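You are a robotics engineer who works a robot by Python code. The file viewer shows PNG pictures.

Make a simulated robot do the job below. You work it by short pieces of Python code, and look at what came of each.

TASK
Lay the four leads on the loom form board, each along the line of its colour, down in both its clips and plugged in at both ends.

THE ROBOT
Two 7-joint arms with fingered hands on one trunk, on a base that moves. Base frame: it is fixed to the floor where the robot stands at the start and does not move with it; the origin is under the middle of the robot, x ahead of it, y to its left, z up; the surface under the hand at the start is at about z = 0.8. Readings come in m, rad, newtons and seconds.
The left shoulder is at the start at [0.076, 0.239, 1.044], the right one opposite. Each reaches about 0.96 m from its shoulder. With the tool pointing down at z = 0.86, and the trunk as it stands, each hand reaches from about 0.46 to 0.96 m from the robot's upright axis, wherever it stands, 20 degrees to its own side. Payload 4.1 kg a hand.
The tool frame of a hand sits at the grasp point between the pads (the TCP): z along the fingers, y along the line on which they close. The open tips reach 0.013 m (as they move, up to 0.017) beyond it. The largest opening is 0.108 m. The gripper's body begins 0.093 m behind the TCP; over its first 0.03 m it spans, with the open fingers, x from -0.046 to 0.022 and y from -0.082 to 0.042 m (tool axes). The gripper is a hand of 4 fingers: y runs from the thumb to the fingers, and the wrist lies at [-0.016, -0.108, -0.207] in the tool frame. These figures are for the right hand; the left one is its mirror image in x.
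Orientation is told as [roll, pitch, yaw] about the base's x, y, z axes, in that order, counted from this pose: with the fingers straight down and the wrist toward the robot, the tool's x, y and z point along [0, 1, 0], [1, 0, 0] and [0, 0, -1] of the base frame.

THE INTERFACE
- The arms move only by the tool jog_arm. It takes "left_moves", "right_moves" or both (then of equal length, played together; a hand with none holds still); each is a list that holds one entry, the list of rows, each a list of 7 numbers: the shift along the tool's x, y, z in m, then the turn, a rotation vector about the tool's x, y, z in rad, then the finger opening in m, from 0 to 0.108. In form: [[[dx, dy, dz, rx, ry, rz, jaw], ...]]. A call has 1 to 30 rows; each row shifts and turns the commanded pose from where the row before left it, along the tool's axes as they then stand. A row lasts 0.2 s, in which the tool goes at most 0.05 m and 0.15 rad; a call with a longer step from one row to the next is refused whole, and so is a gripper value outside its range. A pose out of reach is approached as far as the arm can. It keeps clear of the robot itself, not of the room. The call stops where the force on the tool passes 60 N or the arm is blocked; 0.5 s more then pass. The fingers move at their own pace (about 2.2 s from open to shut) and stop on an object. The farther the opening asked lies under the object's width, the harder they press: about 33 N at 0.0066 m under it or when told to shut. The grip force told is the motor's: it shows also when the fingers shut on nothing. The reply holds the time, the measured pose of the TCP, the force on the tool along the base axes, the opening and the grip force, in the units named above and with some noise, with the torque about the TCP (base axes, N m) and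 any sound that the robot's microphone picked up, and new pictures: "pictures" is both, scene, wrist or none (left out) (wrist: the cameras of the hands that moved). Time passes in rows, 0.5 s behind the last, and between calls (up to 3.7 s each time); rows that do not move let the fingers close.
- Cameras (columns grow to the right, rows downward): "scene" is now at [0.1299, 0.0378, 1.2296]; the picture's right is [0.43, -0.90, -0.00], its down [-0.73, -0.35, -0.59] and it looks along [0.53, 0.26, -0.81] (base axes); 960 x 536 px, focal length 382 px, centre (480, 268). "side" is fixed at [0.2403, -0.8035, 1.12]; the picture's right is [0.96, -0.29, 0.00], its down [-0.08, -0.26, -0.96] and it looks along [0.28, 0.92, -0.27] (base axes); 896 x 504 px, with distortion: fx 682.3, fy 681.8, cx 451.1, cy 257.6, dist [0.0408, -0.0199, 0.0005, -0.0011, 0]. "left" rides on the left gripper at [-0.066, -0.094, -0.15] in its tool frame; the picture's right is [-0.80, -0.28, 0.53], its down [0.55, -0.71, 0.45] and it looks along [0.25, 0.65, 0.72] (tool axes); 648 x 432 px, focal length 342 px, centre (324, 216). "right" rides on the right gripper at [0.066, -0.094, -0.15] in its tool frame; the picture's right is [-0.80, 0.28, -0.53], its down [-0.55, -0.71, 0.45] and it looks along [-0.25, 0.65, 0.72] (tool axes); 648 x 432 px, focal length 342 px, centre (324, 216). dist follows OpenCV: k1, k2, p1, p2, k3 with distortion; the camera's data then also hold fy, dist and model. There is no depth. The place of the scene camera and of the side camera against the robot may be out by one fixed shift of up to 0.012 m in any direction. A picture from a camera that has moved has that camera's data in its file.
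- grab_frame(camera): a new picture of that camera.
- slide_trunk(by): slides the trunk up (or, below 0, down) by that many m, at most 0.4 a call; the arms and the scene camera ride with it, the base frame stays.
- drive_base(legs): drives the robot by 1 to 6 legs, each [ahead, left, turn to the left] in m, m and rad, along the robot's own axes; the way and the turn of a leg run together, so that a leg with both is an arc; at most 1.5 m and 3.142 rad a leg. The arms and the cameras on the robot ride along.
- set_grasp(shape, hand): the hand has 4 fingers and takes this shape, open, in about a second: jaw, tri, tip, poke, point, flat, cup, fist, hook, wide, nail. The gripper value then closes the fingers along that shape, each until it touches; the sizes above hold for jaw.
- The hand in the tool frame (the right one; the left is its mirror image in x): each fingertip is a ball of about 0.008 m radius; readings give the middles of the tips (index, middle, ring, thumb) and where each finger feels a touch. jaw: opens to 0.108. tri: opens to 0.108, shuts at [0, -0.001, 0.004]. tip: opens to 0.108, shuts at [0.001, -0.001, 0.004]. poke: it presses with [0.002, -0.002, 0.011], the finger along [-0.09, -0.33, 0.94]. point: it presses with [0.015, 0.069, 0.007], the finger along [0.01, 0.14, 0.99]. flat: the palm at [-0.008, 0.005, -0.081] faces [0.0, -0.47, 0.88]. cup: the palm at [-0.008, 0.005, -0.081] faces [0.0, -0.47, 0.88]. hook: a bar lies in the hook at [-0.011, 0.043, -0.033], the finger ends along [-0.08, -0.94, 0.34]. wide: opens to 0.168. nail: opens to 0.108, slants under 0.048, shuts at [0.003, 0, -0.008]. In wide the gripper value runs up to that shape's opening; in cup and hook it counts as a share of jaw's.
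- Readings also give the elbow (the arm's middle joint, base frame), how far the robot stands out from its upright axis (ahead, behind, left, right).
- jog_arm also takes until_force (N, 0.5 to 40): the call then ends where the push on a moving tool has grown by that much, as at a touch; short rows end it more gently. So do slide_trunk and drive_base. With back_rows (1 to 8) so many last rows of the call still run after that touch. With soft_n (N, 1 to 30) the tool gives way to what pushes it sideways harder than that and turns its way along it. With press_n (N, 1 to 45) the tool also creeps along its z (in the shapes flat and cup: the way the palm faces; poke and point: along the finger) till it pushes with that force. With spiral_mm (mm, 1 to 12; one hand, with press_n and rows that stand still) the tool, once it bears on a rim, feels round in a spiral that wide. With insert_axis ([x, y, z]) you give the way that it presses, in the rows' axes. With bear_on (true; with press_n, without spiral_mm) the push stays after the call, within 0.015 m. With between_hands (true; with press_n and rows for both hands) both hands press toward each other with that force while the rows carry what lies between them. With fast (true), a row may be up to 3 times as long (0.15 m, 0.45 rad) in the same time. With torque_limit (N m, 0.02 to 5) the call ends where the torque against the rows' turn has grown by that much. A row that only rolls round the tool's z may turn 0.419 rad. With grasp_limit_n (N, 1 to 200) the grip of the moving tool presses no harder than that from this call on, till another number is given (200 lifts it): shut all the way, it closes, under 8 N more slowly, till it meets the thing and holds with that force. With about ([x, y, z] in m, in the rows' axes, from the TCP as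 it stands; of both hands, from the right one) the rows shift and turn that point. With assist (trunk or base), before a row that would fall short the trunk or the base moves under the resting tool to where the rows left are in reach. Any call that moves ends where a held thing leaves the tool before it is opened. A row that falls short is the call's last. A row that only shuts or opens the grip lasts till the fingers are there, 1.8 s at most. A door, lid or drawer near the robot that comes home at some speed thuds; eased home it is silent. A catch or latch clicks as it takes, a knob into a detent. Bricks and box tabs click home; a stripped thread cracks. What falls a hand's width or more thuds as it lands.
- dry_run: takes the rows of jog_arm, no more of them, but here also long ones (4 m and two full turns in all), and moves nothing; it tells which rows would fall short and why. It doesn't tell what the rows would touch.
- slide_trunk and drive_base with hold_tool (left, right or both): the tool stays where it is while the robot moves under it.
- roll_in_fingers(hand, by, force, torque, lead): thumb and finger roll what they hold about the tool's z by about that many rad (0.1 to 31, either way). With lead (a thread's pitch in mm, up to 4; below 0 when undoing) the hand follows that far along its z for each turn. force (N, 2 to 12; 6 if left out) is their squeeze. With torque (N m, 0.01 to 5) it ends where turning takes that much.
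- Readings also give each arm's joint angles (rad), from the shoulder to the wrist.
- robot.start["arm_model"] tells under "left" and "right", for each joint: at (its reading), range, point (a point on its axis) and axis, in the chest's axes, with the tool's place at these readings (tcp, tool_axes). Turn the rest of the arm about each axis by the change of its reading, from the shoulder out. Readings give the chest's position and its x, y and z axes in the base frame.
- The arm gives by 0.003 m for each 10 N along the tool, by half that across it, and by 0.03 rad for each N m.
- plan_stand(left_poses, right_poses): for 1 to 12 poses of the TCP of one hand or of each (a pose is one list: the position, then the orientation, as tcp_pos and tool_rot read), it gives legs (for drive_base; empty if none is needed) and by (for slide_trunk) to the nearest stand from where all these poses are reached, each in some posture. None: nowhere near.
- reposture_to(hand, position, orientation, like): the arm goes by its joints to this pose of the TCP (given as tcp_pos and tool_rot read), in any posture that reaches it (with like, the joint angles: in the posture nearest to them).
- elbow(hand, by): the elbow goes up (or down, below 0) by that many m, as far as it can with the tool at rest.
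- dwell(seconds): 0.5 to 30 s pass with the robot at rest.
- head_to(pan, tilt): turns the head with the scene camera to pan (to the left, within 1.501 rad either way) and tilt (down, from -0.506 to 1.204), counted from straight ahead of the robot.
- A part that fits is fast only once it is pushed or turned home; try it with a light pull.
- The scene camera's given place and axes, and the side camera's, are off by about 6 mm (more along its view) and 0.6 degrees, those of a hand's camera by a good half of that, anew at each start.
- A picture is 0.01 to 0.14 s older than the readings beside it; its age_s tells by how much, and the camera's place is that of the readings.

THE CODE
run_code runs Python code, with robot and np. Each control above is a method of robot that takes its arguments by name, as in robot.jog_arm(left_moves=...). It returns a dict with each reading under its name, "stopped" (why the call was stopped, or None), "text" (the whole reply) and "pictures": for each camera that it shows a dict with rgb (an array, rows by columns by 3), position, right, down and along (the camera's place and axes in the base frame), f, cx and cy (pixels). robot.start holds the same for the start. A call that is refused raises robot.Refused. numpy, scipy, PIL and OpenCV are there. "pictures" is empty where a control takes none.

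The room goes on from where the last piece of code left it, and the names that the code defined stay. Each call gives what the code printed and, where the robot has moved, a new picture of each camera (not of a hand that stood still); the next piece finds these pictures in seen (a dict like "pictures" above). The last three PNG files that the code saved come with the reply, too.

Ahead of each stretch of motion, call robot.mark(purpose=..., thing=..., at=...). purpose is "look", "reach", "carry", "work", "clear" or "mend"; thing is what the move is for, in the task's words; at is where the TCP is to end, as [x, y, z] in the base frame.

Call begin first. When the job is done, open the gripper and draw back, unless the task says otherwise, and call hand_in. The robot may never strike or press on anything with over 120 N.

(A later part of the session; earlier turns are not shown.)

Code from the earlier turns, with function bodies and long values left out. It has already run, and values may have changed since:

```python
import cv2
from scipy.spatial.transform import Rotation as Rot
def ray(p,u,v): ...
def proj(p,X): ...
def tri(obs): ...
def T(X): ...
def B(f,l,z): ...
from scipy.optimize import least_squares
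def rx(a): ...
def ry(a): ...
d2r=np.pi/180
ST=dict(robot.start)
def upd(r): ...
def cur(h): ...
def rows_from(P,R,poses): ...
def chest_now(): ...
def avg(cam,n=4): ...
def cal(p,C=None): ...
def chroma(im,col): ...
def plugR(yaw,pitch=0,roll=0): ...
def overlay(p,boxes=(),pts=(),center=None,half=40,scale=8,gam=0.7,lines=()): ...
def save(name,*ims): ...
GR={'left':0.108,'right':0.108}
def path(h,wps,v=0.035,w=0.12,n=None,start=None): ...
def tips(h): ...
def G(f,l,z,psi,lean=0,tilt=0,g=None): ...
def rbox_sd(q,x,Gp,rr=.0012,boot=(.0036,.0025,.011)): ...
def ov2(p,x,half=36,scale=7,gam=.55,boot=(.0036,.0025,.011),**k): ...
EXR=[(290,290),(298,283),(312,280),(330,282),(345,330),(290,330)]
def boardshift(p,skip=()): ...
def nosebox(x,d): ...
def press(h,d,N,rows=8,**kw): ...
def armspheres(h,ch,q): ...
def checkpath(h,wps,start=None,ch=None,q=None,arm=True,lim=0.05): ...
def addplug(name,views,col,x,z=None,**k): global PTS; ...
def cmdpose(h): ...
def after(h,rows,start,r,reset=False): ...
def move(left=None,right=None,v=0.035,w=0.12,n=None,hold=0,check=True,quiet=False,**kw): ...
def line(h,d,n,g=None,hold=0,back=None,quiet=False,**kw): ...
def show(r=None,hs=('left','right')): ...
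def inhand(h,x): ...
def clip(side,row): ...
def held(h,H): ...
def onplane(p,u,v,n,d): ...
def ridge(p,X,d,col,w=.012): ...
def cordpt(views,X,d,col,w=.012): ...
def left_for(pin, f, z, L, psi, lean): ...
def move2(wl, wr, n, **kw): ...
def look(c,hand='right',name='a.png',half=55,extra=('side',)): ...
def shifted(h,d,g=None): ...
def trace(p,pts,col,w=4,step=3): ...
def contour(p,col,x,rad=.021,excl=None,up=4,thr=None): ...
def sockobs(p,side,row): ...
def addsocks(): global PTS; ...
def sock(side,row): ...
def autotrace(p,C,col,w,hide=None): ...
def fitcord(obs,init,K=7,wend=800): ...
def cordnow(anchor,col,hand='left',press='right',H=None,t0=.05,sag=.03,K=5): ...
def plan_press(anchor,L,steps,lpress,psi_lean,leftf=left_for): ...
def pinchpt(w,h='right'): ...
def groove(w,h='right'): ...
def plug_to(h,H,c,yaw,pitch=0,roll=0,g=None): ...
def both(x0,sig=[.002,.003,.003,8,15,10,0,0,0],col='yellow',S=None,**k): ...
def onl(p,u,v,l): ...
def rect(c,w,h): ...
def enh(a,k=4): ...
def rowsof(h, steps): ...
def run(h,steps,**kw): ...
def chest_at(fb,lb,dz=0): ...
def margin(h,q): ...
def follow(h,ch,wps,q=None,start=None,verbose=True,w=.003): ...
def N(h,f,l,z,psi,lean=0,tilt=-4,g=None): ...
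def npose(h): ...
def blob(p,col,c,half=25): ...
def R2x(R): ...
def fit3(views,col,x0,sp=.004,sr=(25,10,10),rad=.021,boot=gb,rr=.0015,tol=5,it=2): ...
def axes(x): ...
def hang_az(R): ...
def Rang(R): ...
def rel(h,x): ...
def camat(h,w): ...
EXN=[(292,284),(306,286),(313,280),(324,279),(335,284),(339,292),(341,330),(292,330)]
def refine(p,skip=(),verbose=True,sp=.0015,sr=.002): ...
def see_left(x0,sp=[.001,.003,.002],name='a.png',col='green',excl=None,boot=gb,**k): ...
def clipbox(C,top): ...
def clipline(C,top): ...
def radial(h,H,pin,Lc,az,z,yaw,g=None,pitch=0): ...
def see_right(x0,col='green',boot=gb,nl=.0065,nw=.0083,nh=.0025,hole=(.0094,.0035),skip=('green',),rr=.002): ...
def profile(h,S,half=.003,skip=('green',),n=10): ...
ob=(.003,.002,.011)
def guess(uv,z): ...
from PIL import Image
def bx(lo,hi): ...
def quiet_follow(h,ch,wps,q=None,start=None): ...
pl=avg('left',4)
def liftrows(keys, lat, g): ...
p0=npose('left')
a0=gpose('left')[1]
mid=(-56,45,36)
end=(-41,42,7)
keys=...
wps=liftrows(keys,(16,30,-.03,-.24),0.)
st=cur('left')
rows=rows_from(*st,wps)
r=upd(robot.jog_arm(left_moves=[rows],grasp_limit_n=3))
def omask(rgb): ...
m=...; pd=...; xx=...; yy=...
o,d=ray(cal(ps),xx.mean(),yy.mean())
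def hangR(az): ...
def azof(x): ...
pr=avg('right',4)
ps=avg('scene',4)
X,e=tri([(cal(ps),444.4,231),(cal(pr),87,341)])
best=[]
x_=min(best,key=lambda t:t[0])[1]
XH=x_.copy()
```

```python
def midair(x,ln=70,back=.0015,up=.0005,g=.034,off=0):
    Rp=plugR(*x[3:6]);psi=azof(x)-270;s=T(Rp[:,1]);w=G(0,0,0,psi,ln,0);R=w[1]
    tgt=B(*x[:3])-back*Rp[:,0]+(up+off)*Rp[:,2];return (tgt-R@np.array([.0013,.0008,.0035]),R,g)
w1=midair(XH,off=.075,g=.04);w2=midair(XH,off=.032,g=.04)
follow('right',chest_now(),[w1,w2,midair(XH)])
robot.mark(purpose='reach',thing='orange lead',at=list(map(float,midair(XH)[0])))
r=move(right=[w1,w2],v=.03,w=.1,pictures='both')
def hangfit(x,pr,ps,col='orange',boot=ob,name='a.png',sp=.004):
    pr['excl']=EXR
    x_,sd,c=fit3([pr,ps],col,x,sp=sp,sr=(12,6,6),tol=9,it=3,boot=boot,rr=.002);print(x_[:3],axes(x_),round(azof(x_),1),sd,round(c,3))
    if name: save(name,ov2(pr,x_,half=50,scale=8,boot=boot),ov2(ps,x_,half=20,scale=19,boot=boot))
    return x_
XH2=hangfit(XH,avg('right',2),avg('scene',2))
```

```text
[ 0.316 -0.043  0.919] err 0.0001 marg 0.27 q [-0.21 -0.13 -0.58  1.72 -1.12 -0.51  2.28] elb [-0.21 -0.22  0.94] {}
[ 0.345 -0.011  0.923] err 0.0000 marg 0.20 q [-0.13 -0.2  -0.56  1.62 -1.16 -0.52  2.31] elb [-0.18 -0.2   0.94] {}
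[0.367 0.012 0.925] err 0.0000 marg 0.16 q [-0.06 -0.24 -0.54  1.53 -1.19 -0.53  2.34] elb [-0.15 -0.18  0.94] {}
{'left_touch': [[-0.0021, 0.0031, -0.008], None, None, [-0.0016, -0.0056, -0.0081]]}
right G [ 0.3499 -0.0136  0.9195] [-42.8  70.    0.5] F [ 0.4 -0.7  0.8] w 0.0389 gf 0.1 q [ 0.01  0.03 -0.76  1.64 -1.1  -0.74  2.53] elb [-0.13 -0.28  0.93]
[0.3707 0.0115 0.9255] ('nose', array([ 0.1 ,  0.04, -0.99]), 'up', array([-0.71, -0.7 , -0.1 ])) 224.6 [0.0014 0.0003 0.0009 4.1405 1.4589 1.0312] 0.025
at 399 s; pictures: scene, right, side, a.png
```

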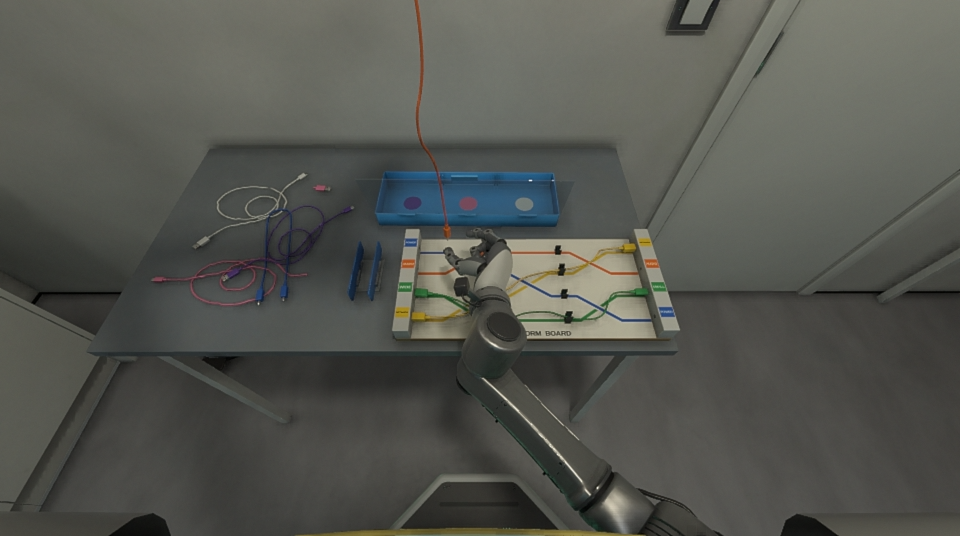

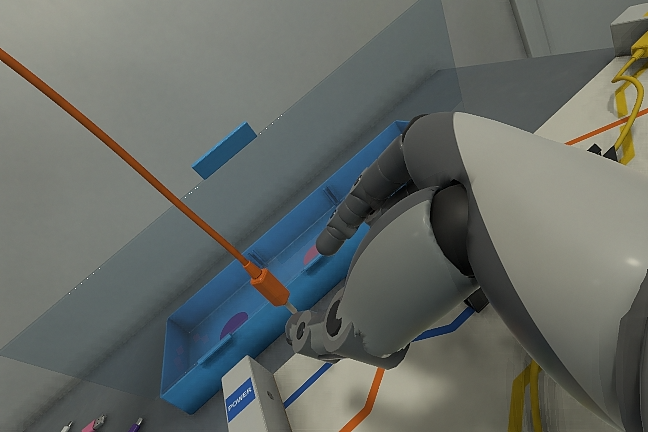

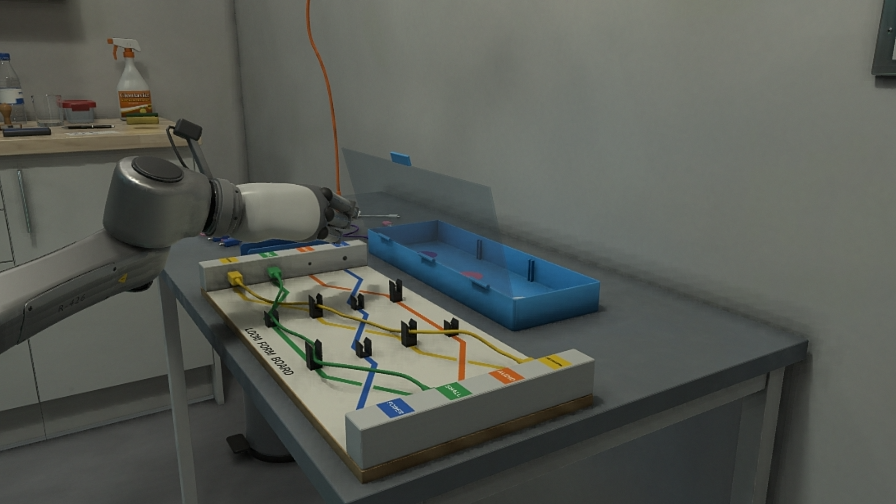

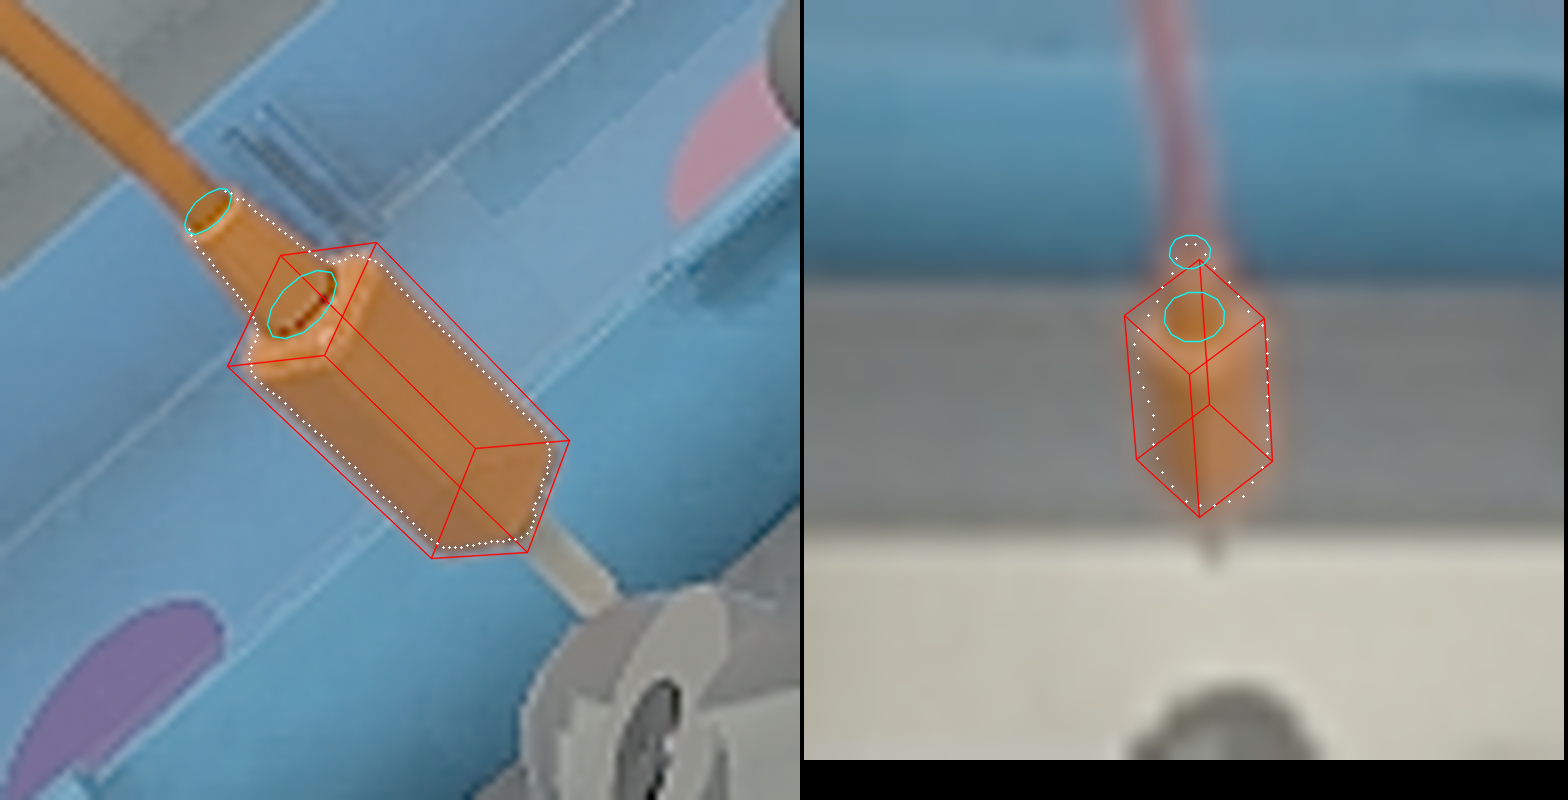

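```python
XH3=hangfit(XH2,avg('right',3),avg('scene',3),name=None)
w=midair(XH3,g=.026,up=0.0)
r=move(right=[w],v=.012,w=.05,hold=1)
pr=avg('right',3);XH4=hangfit(XH3,pr,avg('scene',3));rel('right',XH4);print(ST['right_fingertips'])
```

```text
[0.3705 0.0115 0.9256] ('nose', array([ 0.1 ,  0.04, -0.99]), 'up', array([-0.72, -0.68, -0.1 ])) 223.4 [0.0014 0.0003 0.0009 4.0677 1.4723 0.9854] 0.022
{'left_touch': [[-0.0031, 0.0052, -0.0084], None, None, [-0.002, -0.0065, -0.0076]]}
right G [0.3699 0.013  0.9249] [-46.6  70.    0.1] F [ 0.7 -0.7  0.5] w 0.0264 gf 0.0 q [ 0.09 -0.02 -0.79  1.55 -1.13 -0.86  2.6 ] elb [-0.1  -0.26  0.93]
[0.3726 0.0142 0.9252] ('nose', array([ 0.08,  0.04, -1.  ]), 'up', array([-0.65, -0.76, -0.08])) 229.3 [0.0017 0.0001 0.0012 5.0335 1.5346 1.6734] 0.035
plug centre from the tips (nose, side, up) mm [-0.1  1.9 -3.1] tip line in plug axes [-0.01  0.99  0.12]
[[0.0002, 0.02, 0.0043], [-0.0094, -0.0039, -0.0495], [-0.0276, -0.0079, -0.0594], [-0.0009, -0.021, 0.0029]]
at 400 s; pictures: scene, right, side, a.png
```

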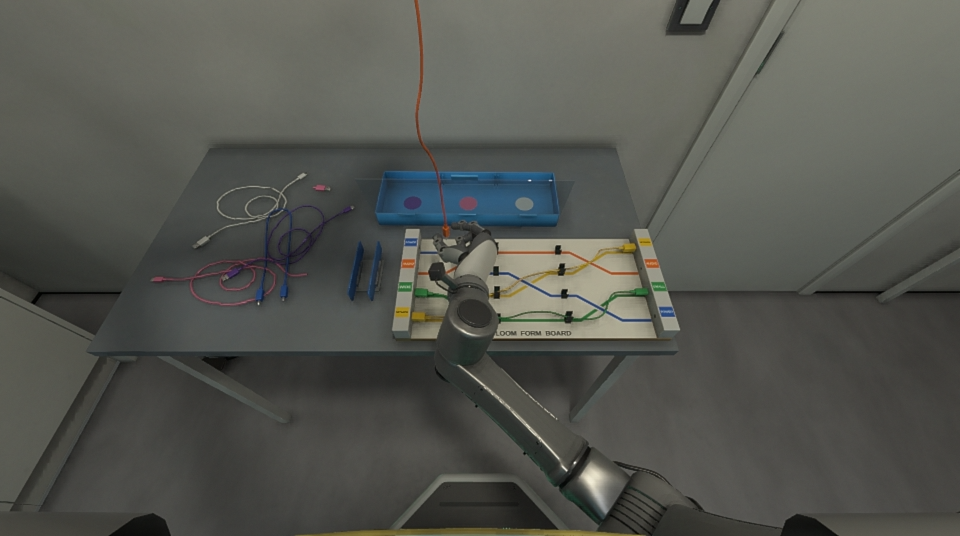

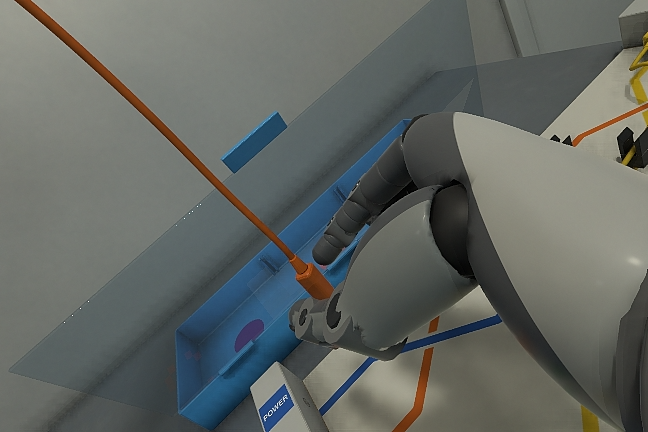

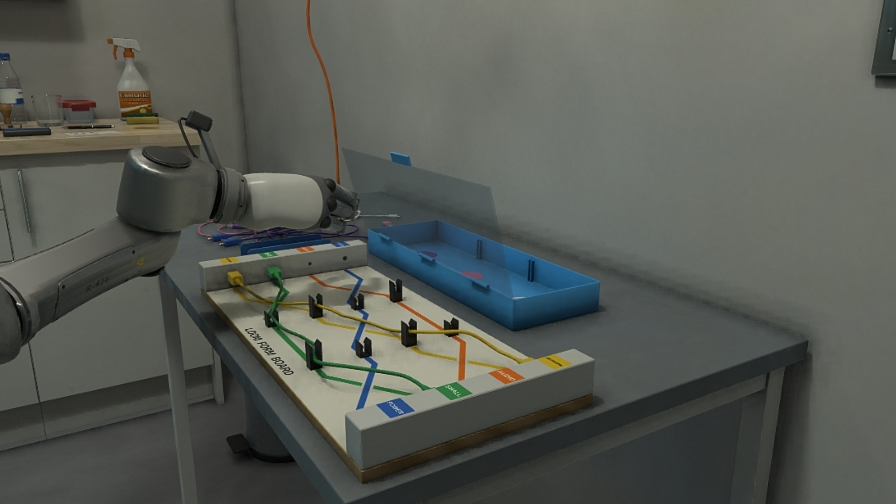

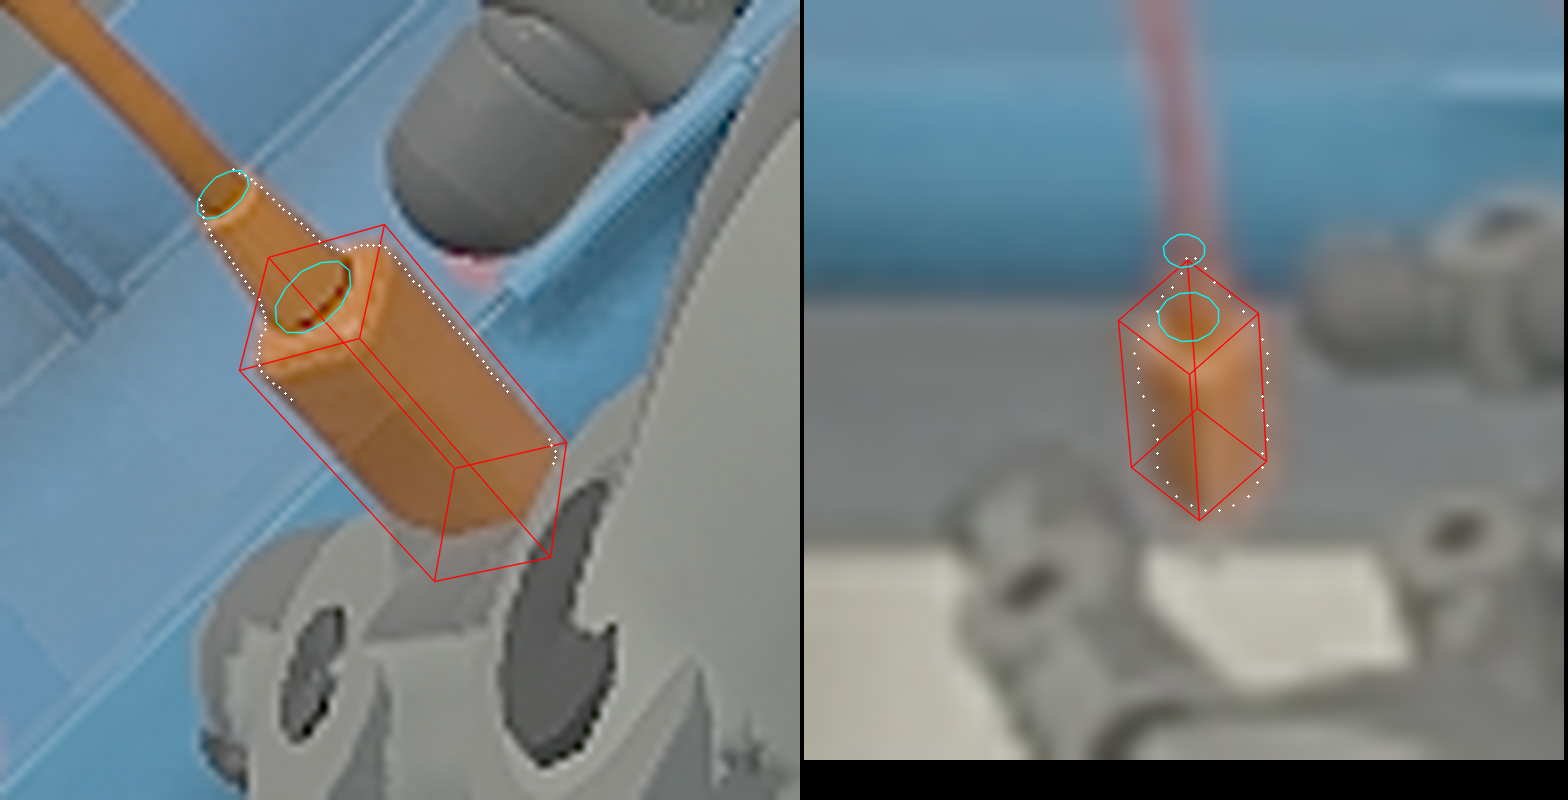

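```python
pr=avg('right',5);ps=avg('scene',5);pd=avg('side',6);XH5=hangfit(XH4,pr,ps,name=None);rel('right',XH5)
q=cal(pr);cc=B(*XH5[:3]);dr=cc-q['position'];dr/=np.linalg.norm(dr);Rp=plugR(*XH5[3:6]);qd=cal(pd)
ch_=chroma(pd['rgb'],'orange').astype(float)
for v in range(160,196,3):
    row=ch_[v,328:348];w_=np.maximum(0,row-row.max()*.4);print(v,round((w_*np.arange(328,348)).sum()/w_.sum(),2),round(row.max()),end=' | ')
print()
for t in(-.006,-.003,0,.003):
    c_=cc+dr*t;print(t,T(c_),[np.round(proj(qd,c_-Rp[:,0]*s),2) for s in(.024,.035,.05)]);x=XH5.copy();x[:3]=T(c_);rel('right',x)
tp=tips('right');print(T(tp))
save('a.png',overlay(pd,center=cc+[0,0,.02],half=30,scale=14,pts=[tp[0],tp[3],cc],lines=[np.array([cc,cc-Rp[:,0]*.05])]),overlay(ps,center=cc,half=20,scale=21,pts=[tp[0],tp[3],cc]))
save('b.png',overlay(pr,center=cc,half=50,scale=9,pts=[tp[0],tp[3],cc],lines=[np.array([cc,cc-Rp[:,0]*.05]),tp[[0,3]]]))
```

```text
[0.3733 0.0142 0.9246] ('nose', array([ 0.07,  0.04, -1.  ]), 'up', array([-0.64, -0.77, -0.07])) 230.3 [0.0017 0.0001 0.0012 5.1358 1.5492 1.8737] 0.03
plug centre from the tips (nose, side, up) mm [ 0.4  2.5 -3.5] tip line in plug axes [-0.02  0.99  0.14]
160 337.02 1 | 163 337.21 1 | 166 337.23 1 | 169 337.29 1 | 172 337.29 1 | 175 337.41 1 | 178 337.54 1 | 181 337.8 1 | 184 338.13 0 | 187 337.27 0 | 190 341.85 0 | 193 328.52 0 | 
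-0.006 [0.3684 0.0141 0.9281] [array([334.29, 186.34]), array([333.49, 178.32]), array([332.38, 167.29])]
plug centre from the tips (nose, side, up) mm [-3.3 -1.1 -0.5] tip line in plug axes [-0.02  0.99  0.14]
-0.003 [0.3709 0.0141 0.9264] [array([336.05, 187.42]), array([335.26, 179.43]), array([334.16, 168.42])]
plug centre from the tips (nose, side, up) mm [-1.5  0.7 -2. ] tip line in plug axes [-0.02  0.99  0.14]
0 [0.3733 0.0142 0.9246] [array([337.8 , 188.51]), array([337.02, 180.53]), array([335.94, 169.56])]
plug centre from the tips (nose, side, up) mm [ 0.4  2.5 -3.5] tip line in plug axes [-0.02  0.99  0.14]
0.003 [0.3758 0.0142 0.9229] [array([339.55, 189.58]), array([338.78, 181.63]), array([337.71, 170.68])]
plug centre from the tips (nose, side, up) mm [ 2.3  4.3 -4.9] tip line in plug axes [-0.02  0.99  0.14]
[[ 0.3829 -0.0021  0.9255]
 [ 0.326  -0.0179  0.9342]
 [ 0.3117 -0.025   0.9204]
 [ 0.3554  0.0283  0.9239]]
at 400 s; pictures: a.png, b.png
```

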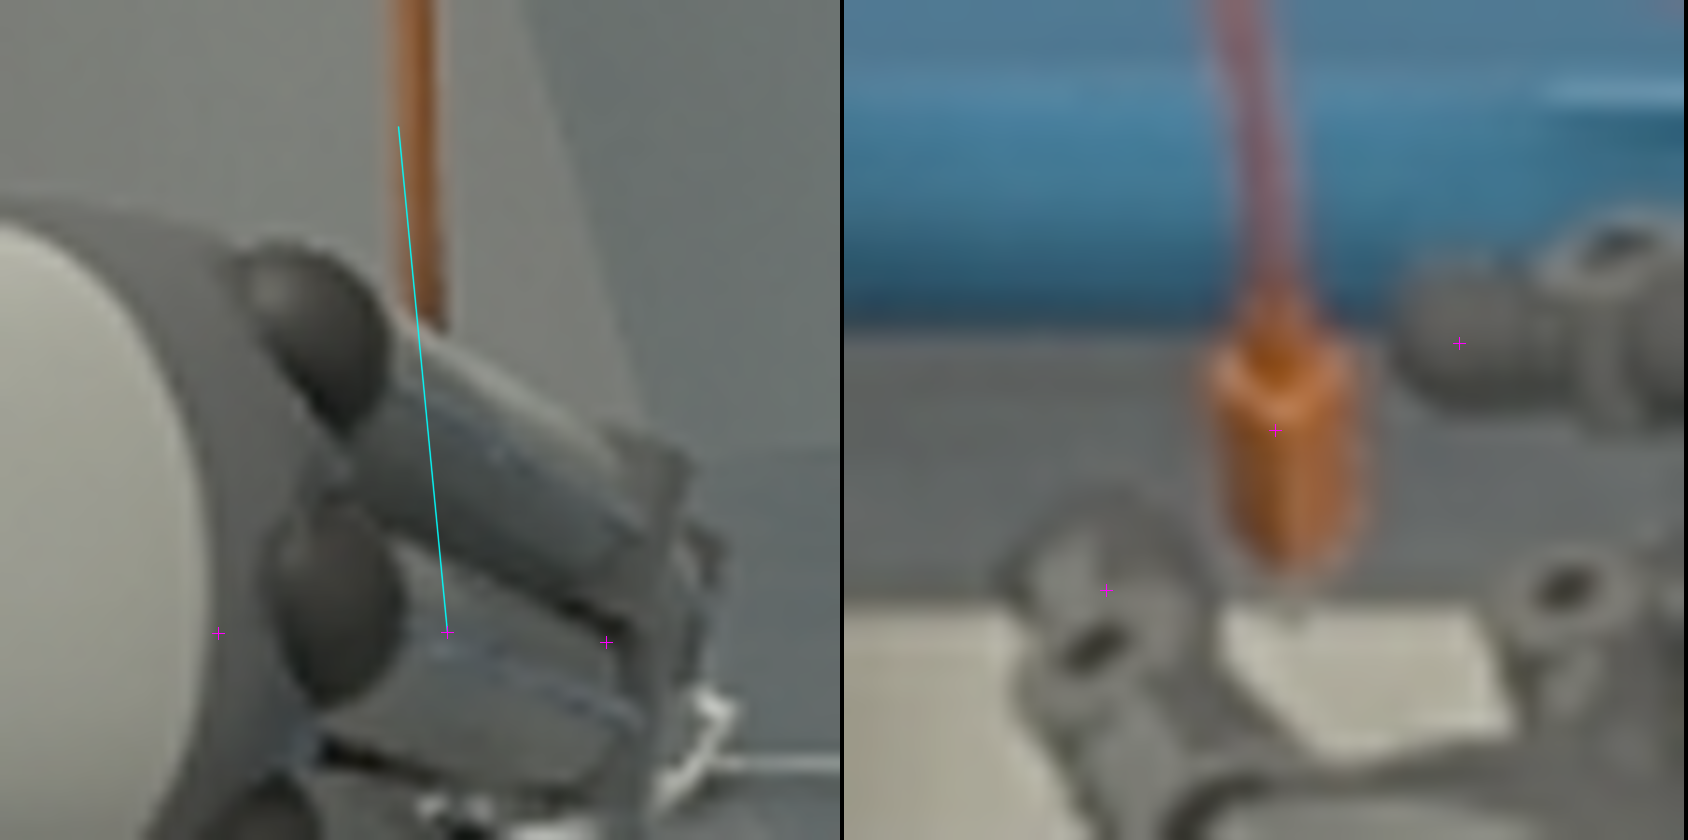

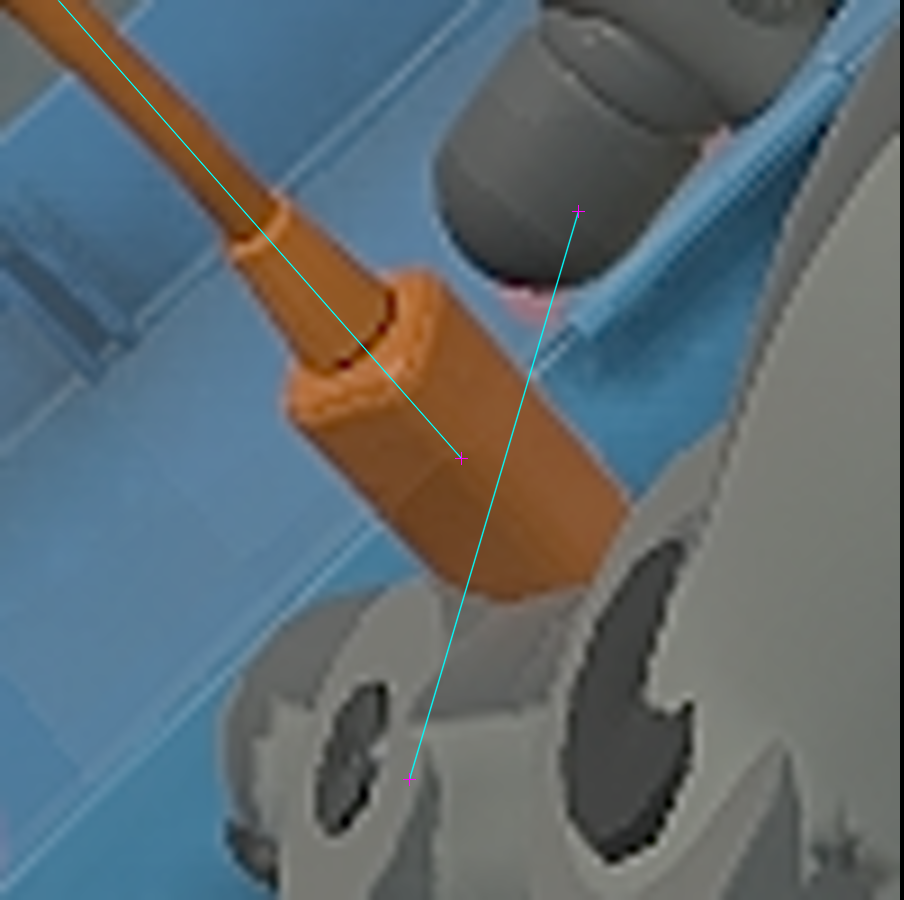

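```python
x=XH5.copy();x[:3]=T(cc+dr*.0005);w=midair(x,g=.02,up=.001,back=.0018)
st=cmdpose('right');print('shift',T(w[0]-cur('right')[0]),T(st[0]-cur('right')[0]))
rows=path('right',[w],n=3,start=st)+[[0.]*6+[0.]]*3
r=upd(robot.jog_arm(right_moves=[rows],grasp_limit_n=6));GR['right']=0.;after('right',rows,st,r);show(r,('right',));print(ST['right_fingertips'],r.get('right_touch'))
pr=avg('right',4);XH6=hangfit(x,pr,avg('scene',3));rel('right',XH6)
```

```text
shift [ 0.0029  0.0005 -0.0003] [-0.     -0.0006  0.0005]
{'left_touch': [[-0.0034, 0.004, -0.008], None, None, [-0.0032, -0.0062, -0.0079]], 'right_touch': [[0.0015, 0.0051, 0.0044], None, None, [0.0012, -0.0049, 0.0037]]}
right G [0.3722 0.012  0.9248] [-39.7  69.7   0.1] F [ 0.2  0.  -0. ] w 0.0059 gf 5.9 q [ 0.12  0.04 -0.8   1.59 -1.01 -0.77  2.53] elb [-0.1  -0.28  0.94]
[[0.0014, 0.0113, 0.0037], [-0.0086, -0.0041, -0.0598], [-0.0262, -0.0072, -0.0681], [0.0013, -0.0111, 0.0034]] [[0.0015, 0.0051, 0.0044], None, None, [0.0012, -0.0049, 0.0037]]
[0.3733 0.0115 0.9251] ('nose', array([ 0.09,  0.03, -1.  ]), 'up', array([-0.59, -0.8 , -0.08])) 233.8 [0.002  0.0002 0.0013 5.2377 2.2209 2.2767] 0.047
plug centre from the tips (nose, side, up) mm [ 1.2  1.  -0.1] tip line in plug axes [0.02 0.99 0.11]
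at 403 s; pictures: scene, right, side, a.png
```

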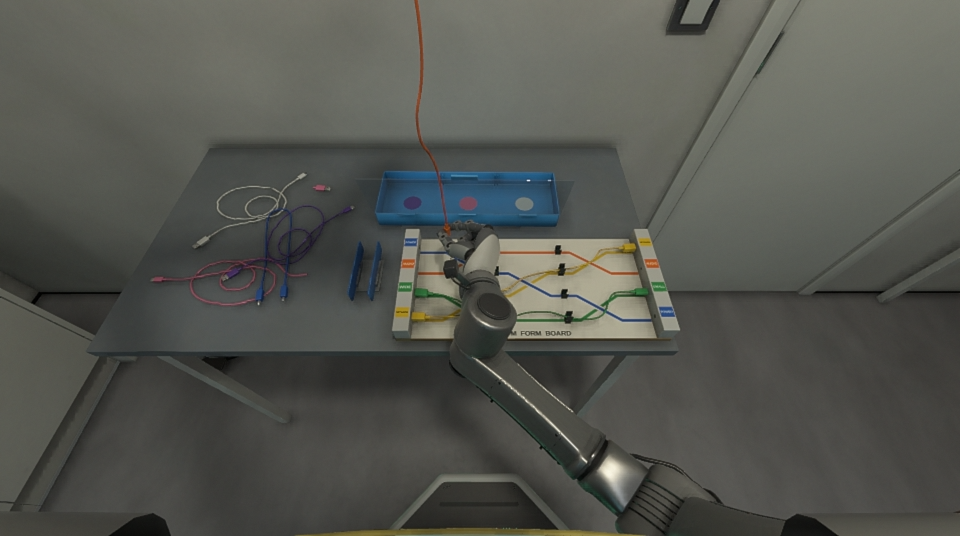

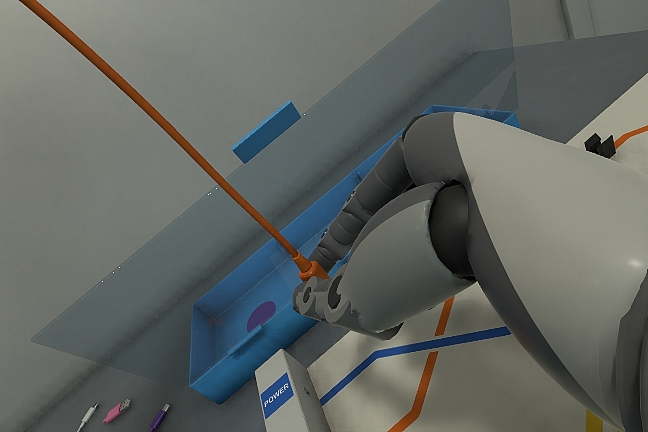

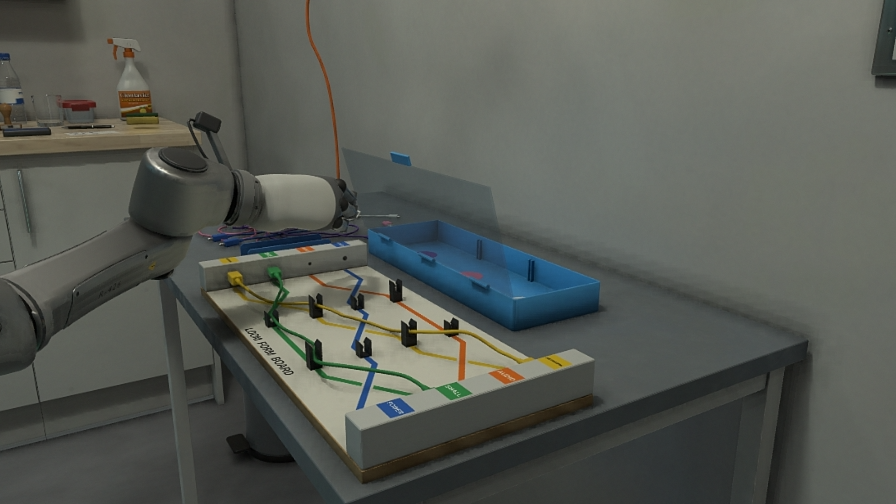

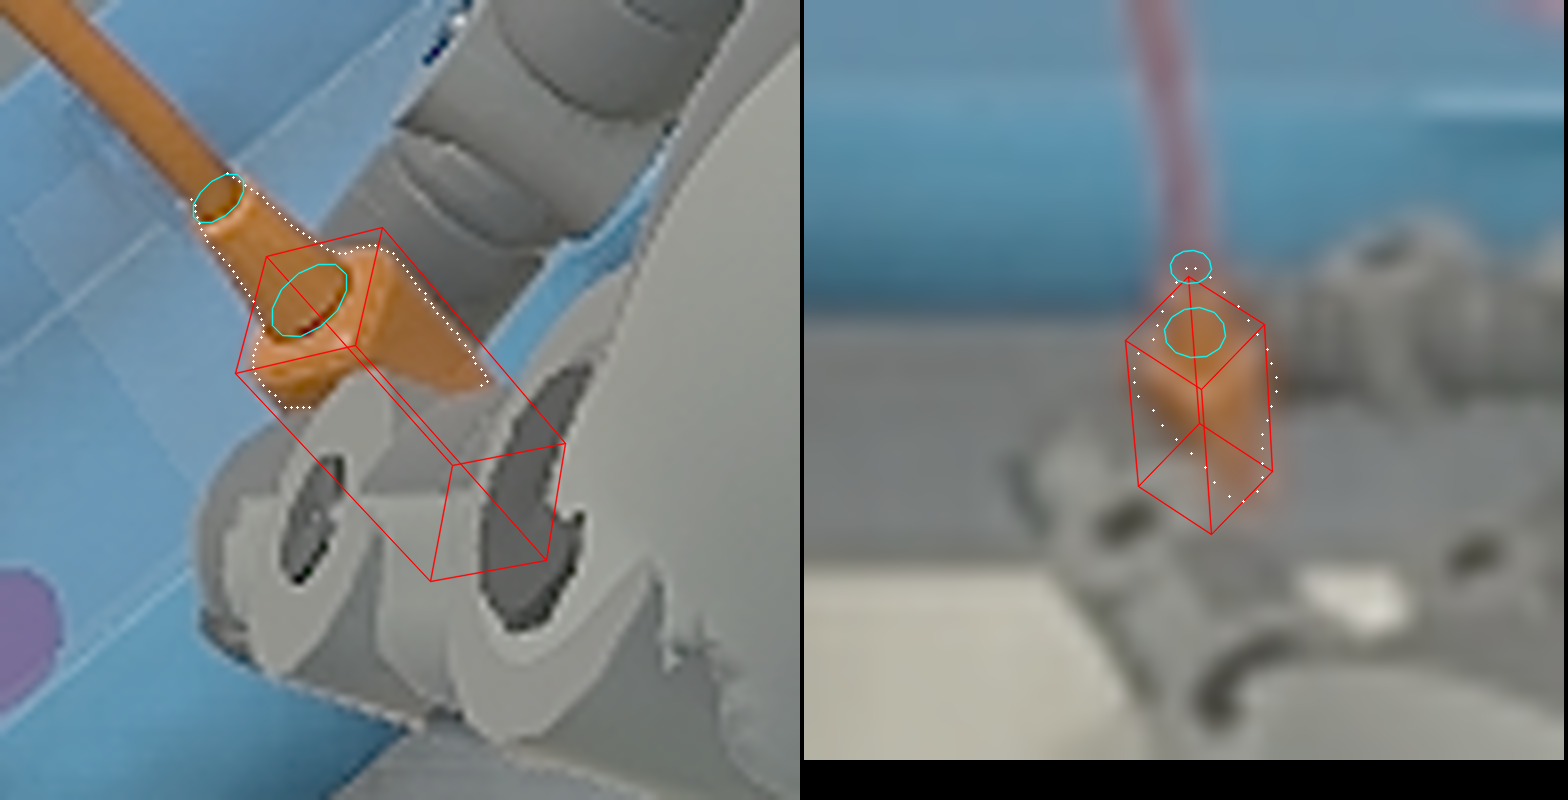

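```python
PT=pl;HR=inhand('right',XH6)
x=XH6.copy();x[3:6]=R2x(plugR(*XH6[3:6])@rx(0));
pn=avg('left',8);pn['excl']=EXN
def cropup(p,u,v,half=45,s=9,gam=.6):
    a=p['rgb'][v-half:v+half,u-half:u+half];return cv2.resize((255*(a/255.)**gam).astype(np.uint8),None,fx=s,fy=s,interpolation=cv2.INTER_CUBIC)
save('a.png',cropup(PT,335,275),cropup(pn,335,275))
print(EXN)
P,R=cur('left');q=cal(pn)
for nm,(u,v) in dict(dip=(338,333),pip=(299,302),low=(305,366),low2=(346,352)).items():
    o,d=ray(q,u,v);o=R.T@(o-P);d=R.T@d
    print(nm,[np.round(o+d*(xx-o[0])/d[0],4) for xx in(-.012,-.009)])
save('b.png',cropup(pn,300,310,half=90,s=5))
```

```text
[(292, 284), (306, 286), (313, 280), (324, 279), (335, 284), (339, 292), (341, 330), (292, 330)]
dip [array([-0.012 , -0.0396, -0.0268]), array([-0.009 , -0.0367, -0.0201])]
pip [array([-0.012 , -0.0328, -0.0503]), array([-0.009 , -0.0296, -0.0449])]
low [array([-0.012 , -0.0565, -0.0569]), array([-0.009 , -0.0545, -0.0519])]
low2 [array([-0.012 , -0.0471, -0.0253]), array([-0.009 , -0.0446, -0.0185])]
at 403 s; pictures: a.png, b.png
```

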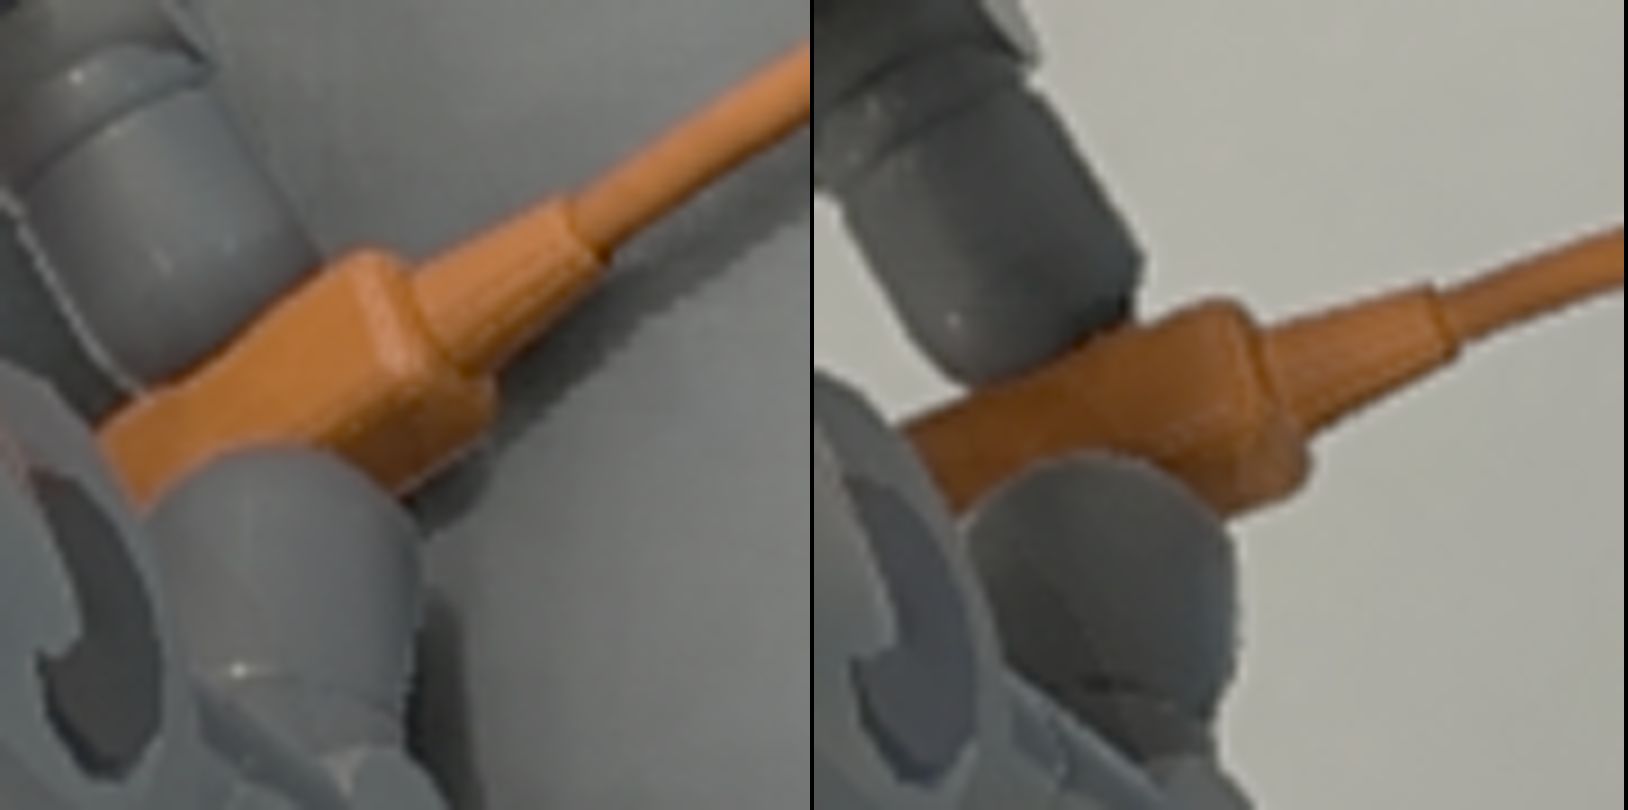

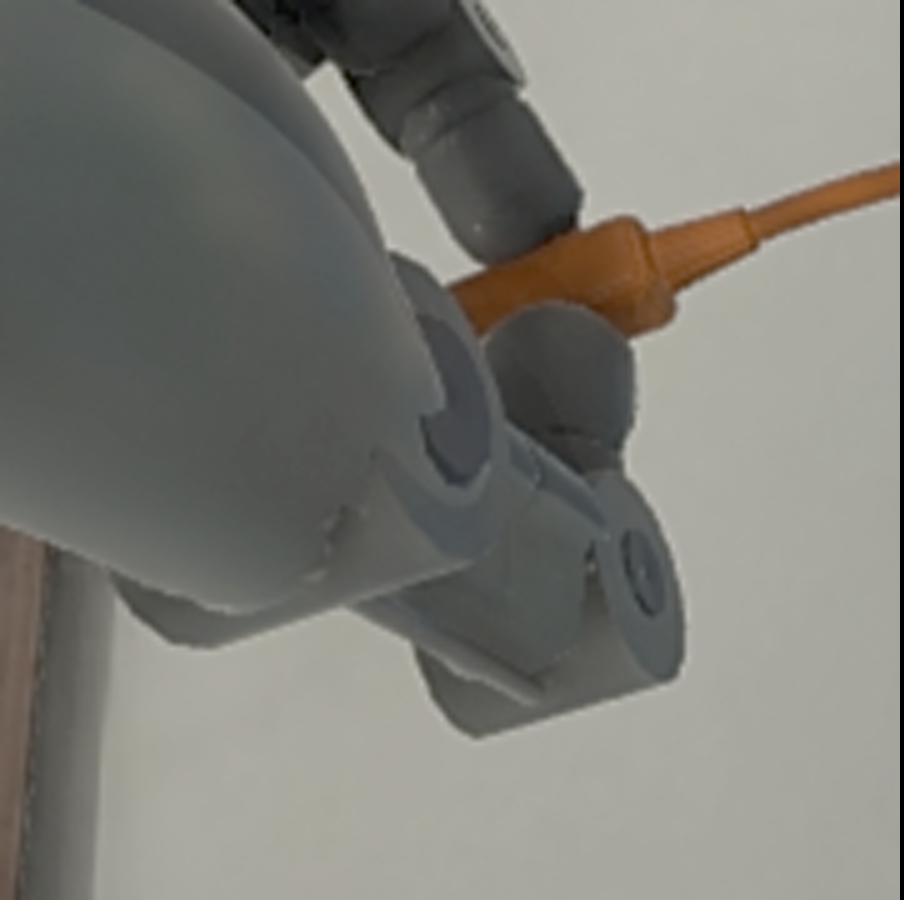

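```python
ob=(.0033,.0024,.0108);OD=[.0255,.0098,.0095]
def fitH(p,h,H0,col='orange',boot=ob,dims=OD,sp=(.002,.0005,.0015),sr=(2,25,2),excl=None,rr=.002,pose=None,rad=.024,tol=6):
    # in-hand fit: priors along the plug's own axes; sr about (nose, side, up)
    P,R=pose or cur(h);c0=P+R@H0[0];R0_=R@H0[1];sp=np.array(sp);sr=np.array(sr)*d2r;q=cal(p)
    mk=lambda y:np.r_[T(c0+R0_@(y[:3]*sp)),R2x(R0_@Rot.from_rotvec(y[3:]*sr).as_matrix()),dims]
    y0=np.full(6,1e-3)
    for k in range(4):
        xx=mk(y0);Gp=contour(p,col,xx,rad,excl);Gp=Gp[np.abs(rbox_sd(q,xx,Gp,rr,boot))<(tol if k==0 else 3 if k==1 else 1.5)];p['cont']=Gp
        def f(y):
            r=rbox_sd(q,mk(y),Gp,rr,boot)/.5;return np.r_[np.sign(r)*np.sqrt(np.log1p(r*r))*.5,y]
        s=least_squares(f,y0,max_nfev=40);y0=s.x
    sd=np.sqrt(np.diag(np.linalg.inv(s.jac.T@s.jac)))*np.r_[sp*1e3,sr/d2r];x=mk(y0)
    print('shift mm',np.round(y0[:3]*sp*1e3,1),'turn deg',np.round(y0[3:]*sr/d2r,1),'sd',np.round(sd,1),'cost',round(s.cost/len(s.fun),3))
    return x,(R.T@(B(*x[:3])-P),R.T@plugR(*x[3:6]))
def campose(p,h):  # the tool pose that belongs to this picture's camera data
    if h not in CAMO:
        P,R=cur(h);pp=avg(h,6);CAMO[h]=(R.T@(pp['position']-P),R.T@np.array([pp['right'],pp['down'],pp['along']]).T)
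    o,M=CAMO[h];Rc=np.array([p['right'],p['down'],p['along']]).T;u,_,vt=np.linalg.svd(Rc@M.T);R=u@vt;return p['position']-R@o,R
CAMO={'left':(np.array([-.066,-.094,-.15]),None)};del CAMO['left']
pose=campose(pn,'left');print(CAMO['left'])
EXI=[(292,284),(306,286),(313,280),(324,279),(335,284),(339,292),(341,330),(285,330),(285,262),(312,262),(327,256),(327,268),(306,278),(300,278)]
# on the table: flat, so only yaw and place are free
poT=campose(PT,'left');xT=np.r_[.4221,.3018,.8052,9,0,0,OD];HT0=(poT[1].T@(B(*xT[:3])-poT[0]),poT[1].T@plugR(*xT[3:6]))
xT,HT=fitH(PT,'left',HT0,sp=(.002,.002,.0004),sr=(1,.5,5),excl=EXI,pose=poT);print(xT[:6],HT)
H1=(HT[0],HT[1]@ry(-20*d2r));xn,HL=fitH(pn,'left',H1,excl=EXI,pose=pose);print(HL);rel('left',xn)
save('a.png',ov2(PT,xT,half=45,scale=9,gam=.6,boot=ob),ov2(pn,xn,half=45,scale=9,gam=.6,boot=ob))
```

```text
(array([-0.0654, -0.0929, -0.1508]), array([[-0.799 ,  0.5476,  0.2484],
       [-0.2823, -0.7065,  0.6489],
       [ 0.5309,  0.4484,  0.7191]]))
shift mm [0.4 0.  0. ] turn deg [ 0.   0.  -0.5] sd [0.2 0.3 0.4 1.  0.5 0.9] cost 0.049
[ 0.4225  0.3019  0.8052  8.5387 -0.0109  0.0203] (array([-0.0023,  0.0002, -0.005 ]), array([[ 0.9972,  0.0154,  0.0734],
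       [ 0.0127, -0.9992,  0.0375],
       [ 0.0739, -0.0365, -0.9966]]))
shift mm [ 1.7  0.1 -1.7] turn deg [-0.2 -3.1  0.6] sd [0.2 0.4 0.7 2.  3.2 1.9] cost 0.053
(array([-0.0002,  0.0001, -0.0039]), array([[ 0.9463,  0.0068, -0.3233],
       [ 0.0161, -0.9995,  0.0262],
       [-0.323 , -0.03  , -0.9459]]))
plug centre from the tips (nose, side, up) mm [ 0.6 -1.5 -4.6] tip line in plug axes [-0.09 -1.   -0.04]
at 403 s; pictures: a.png
```

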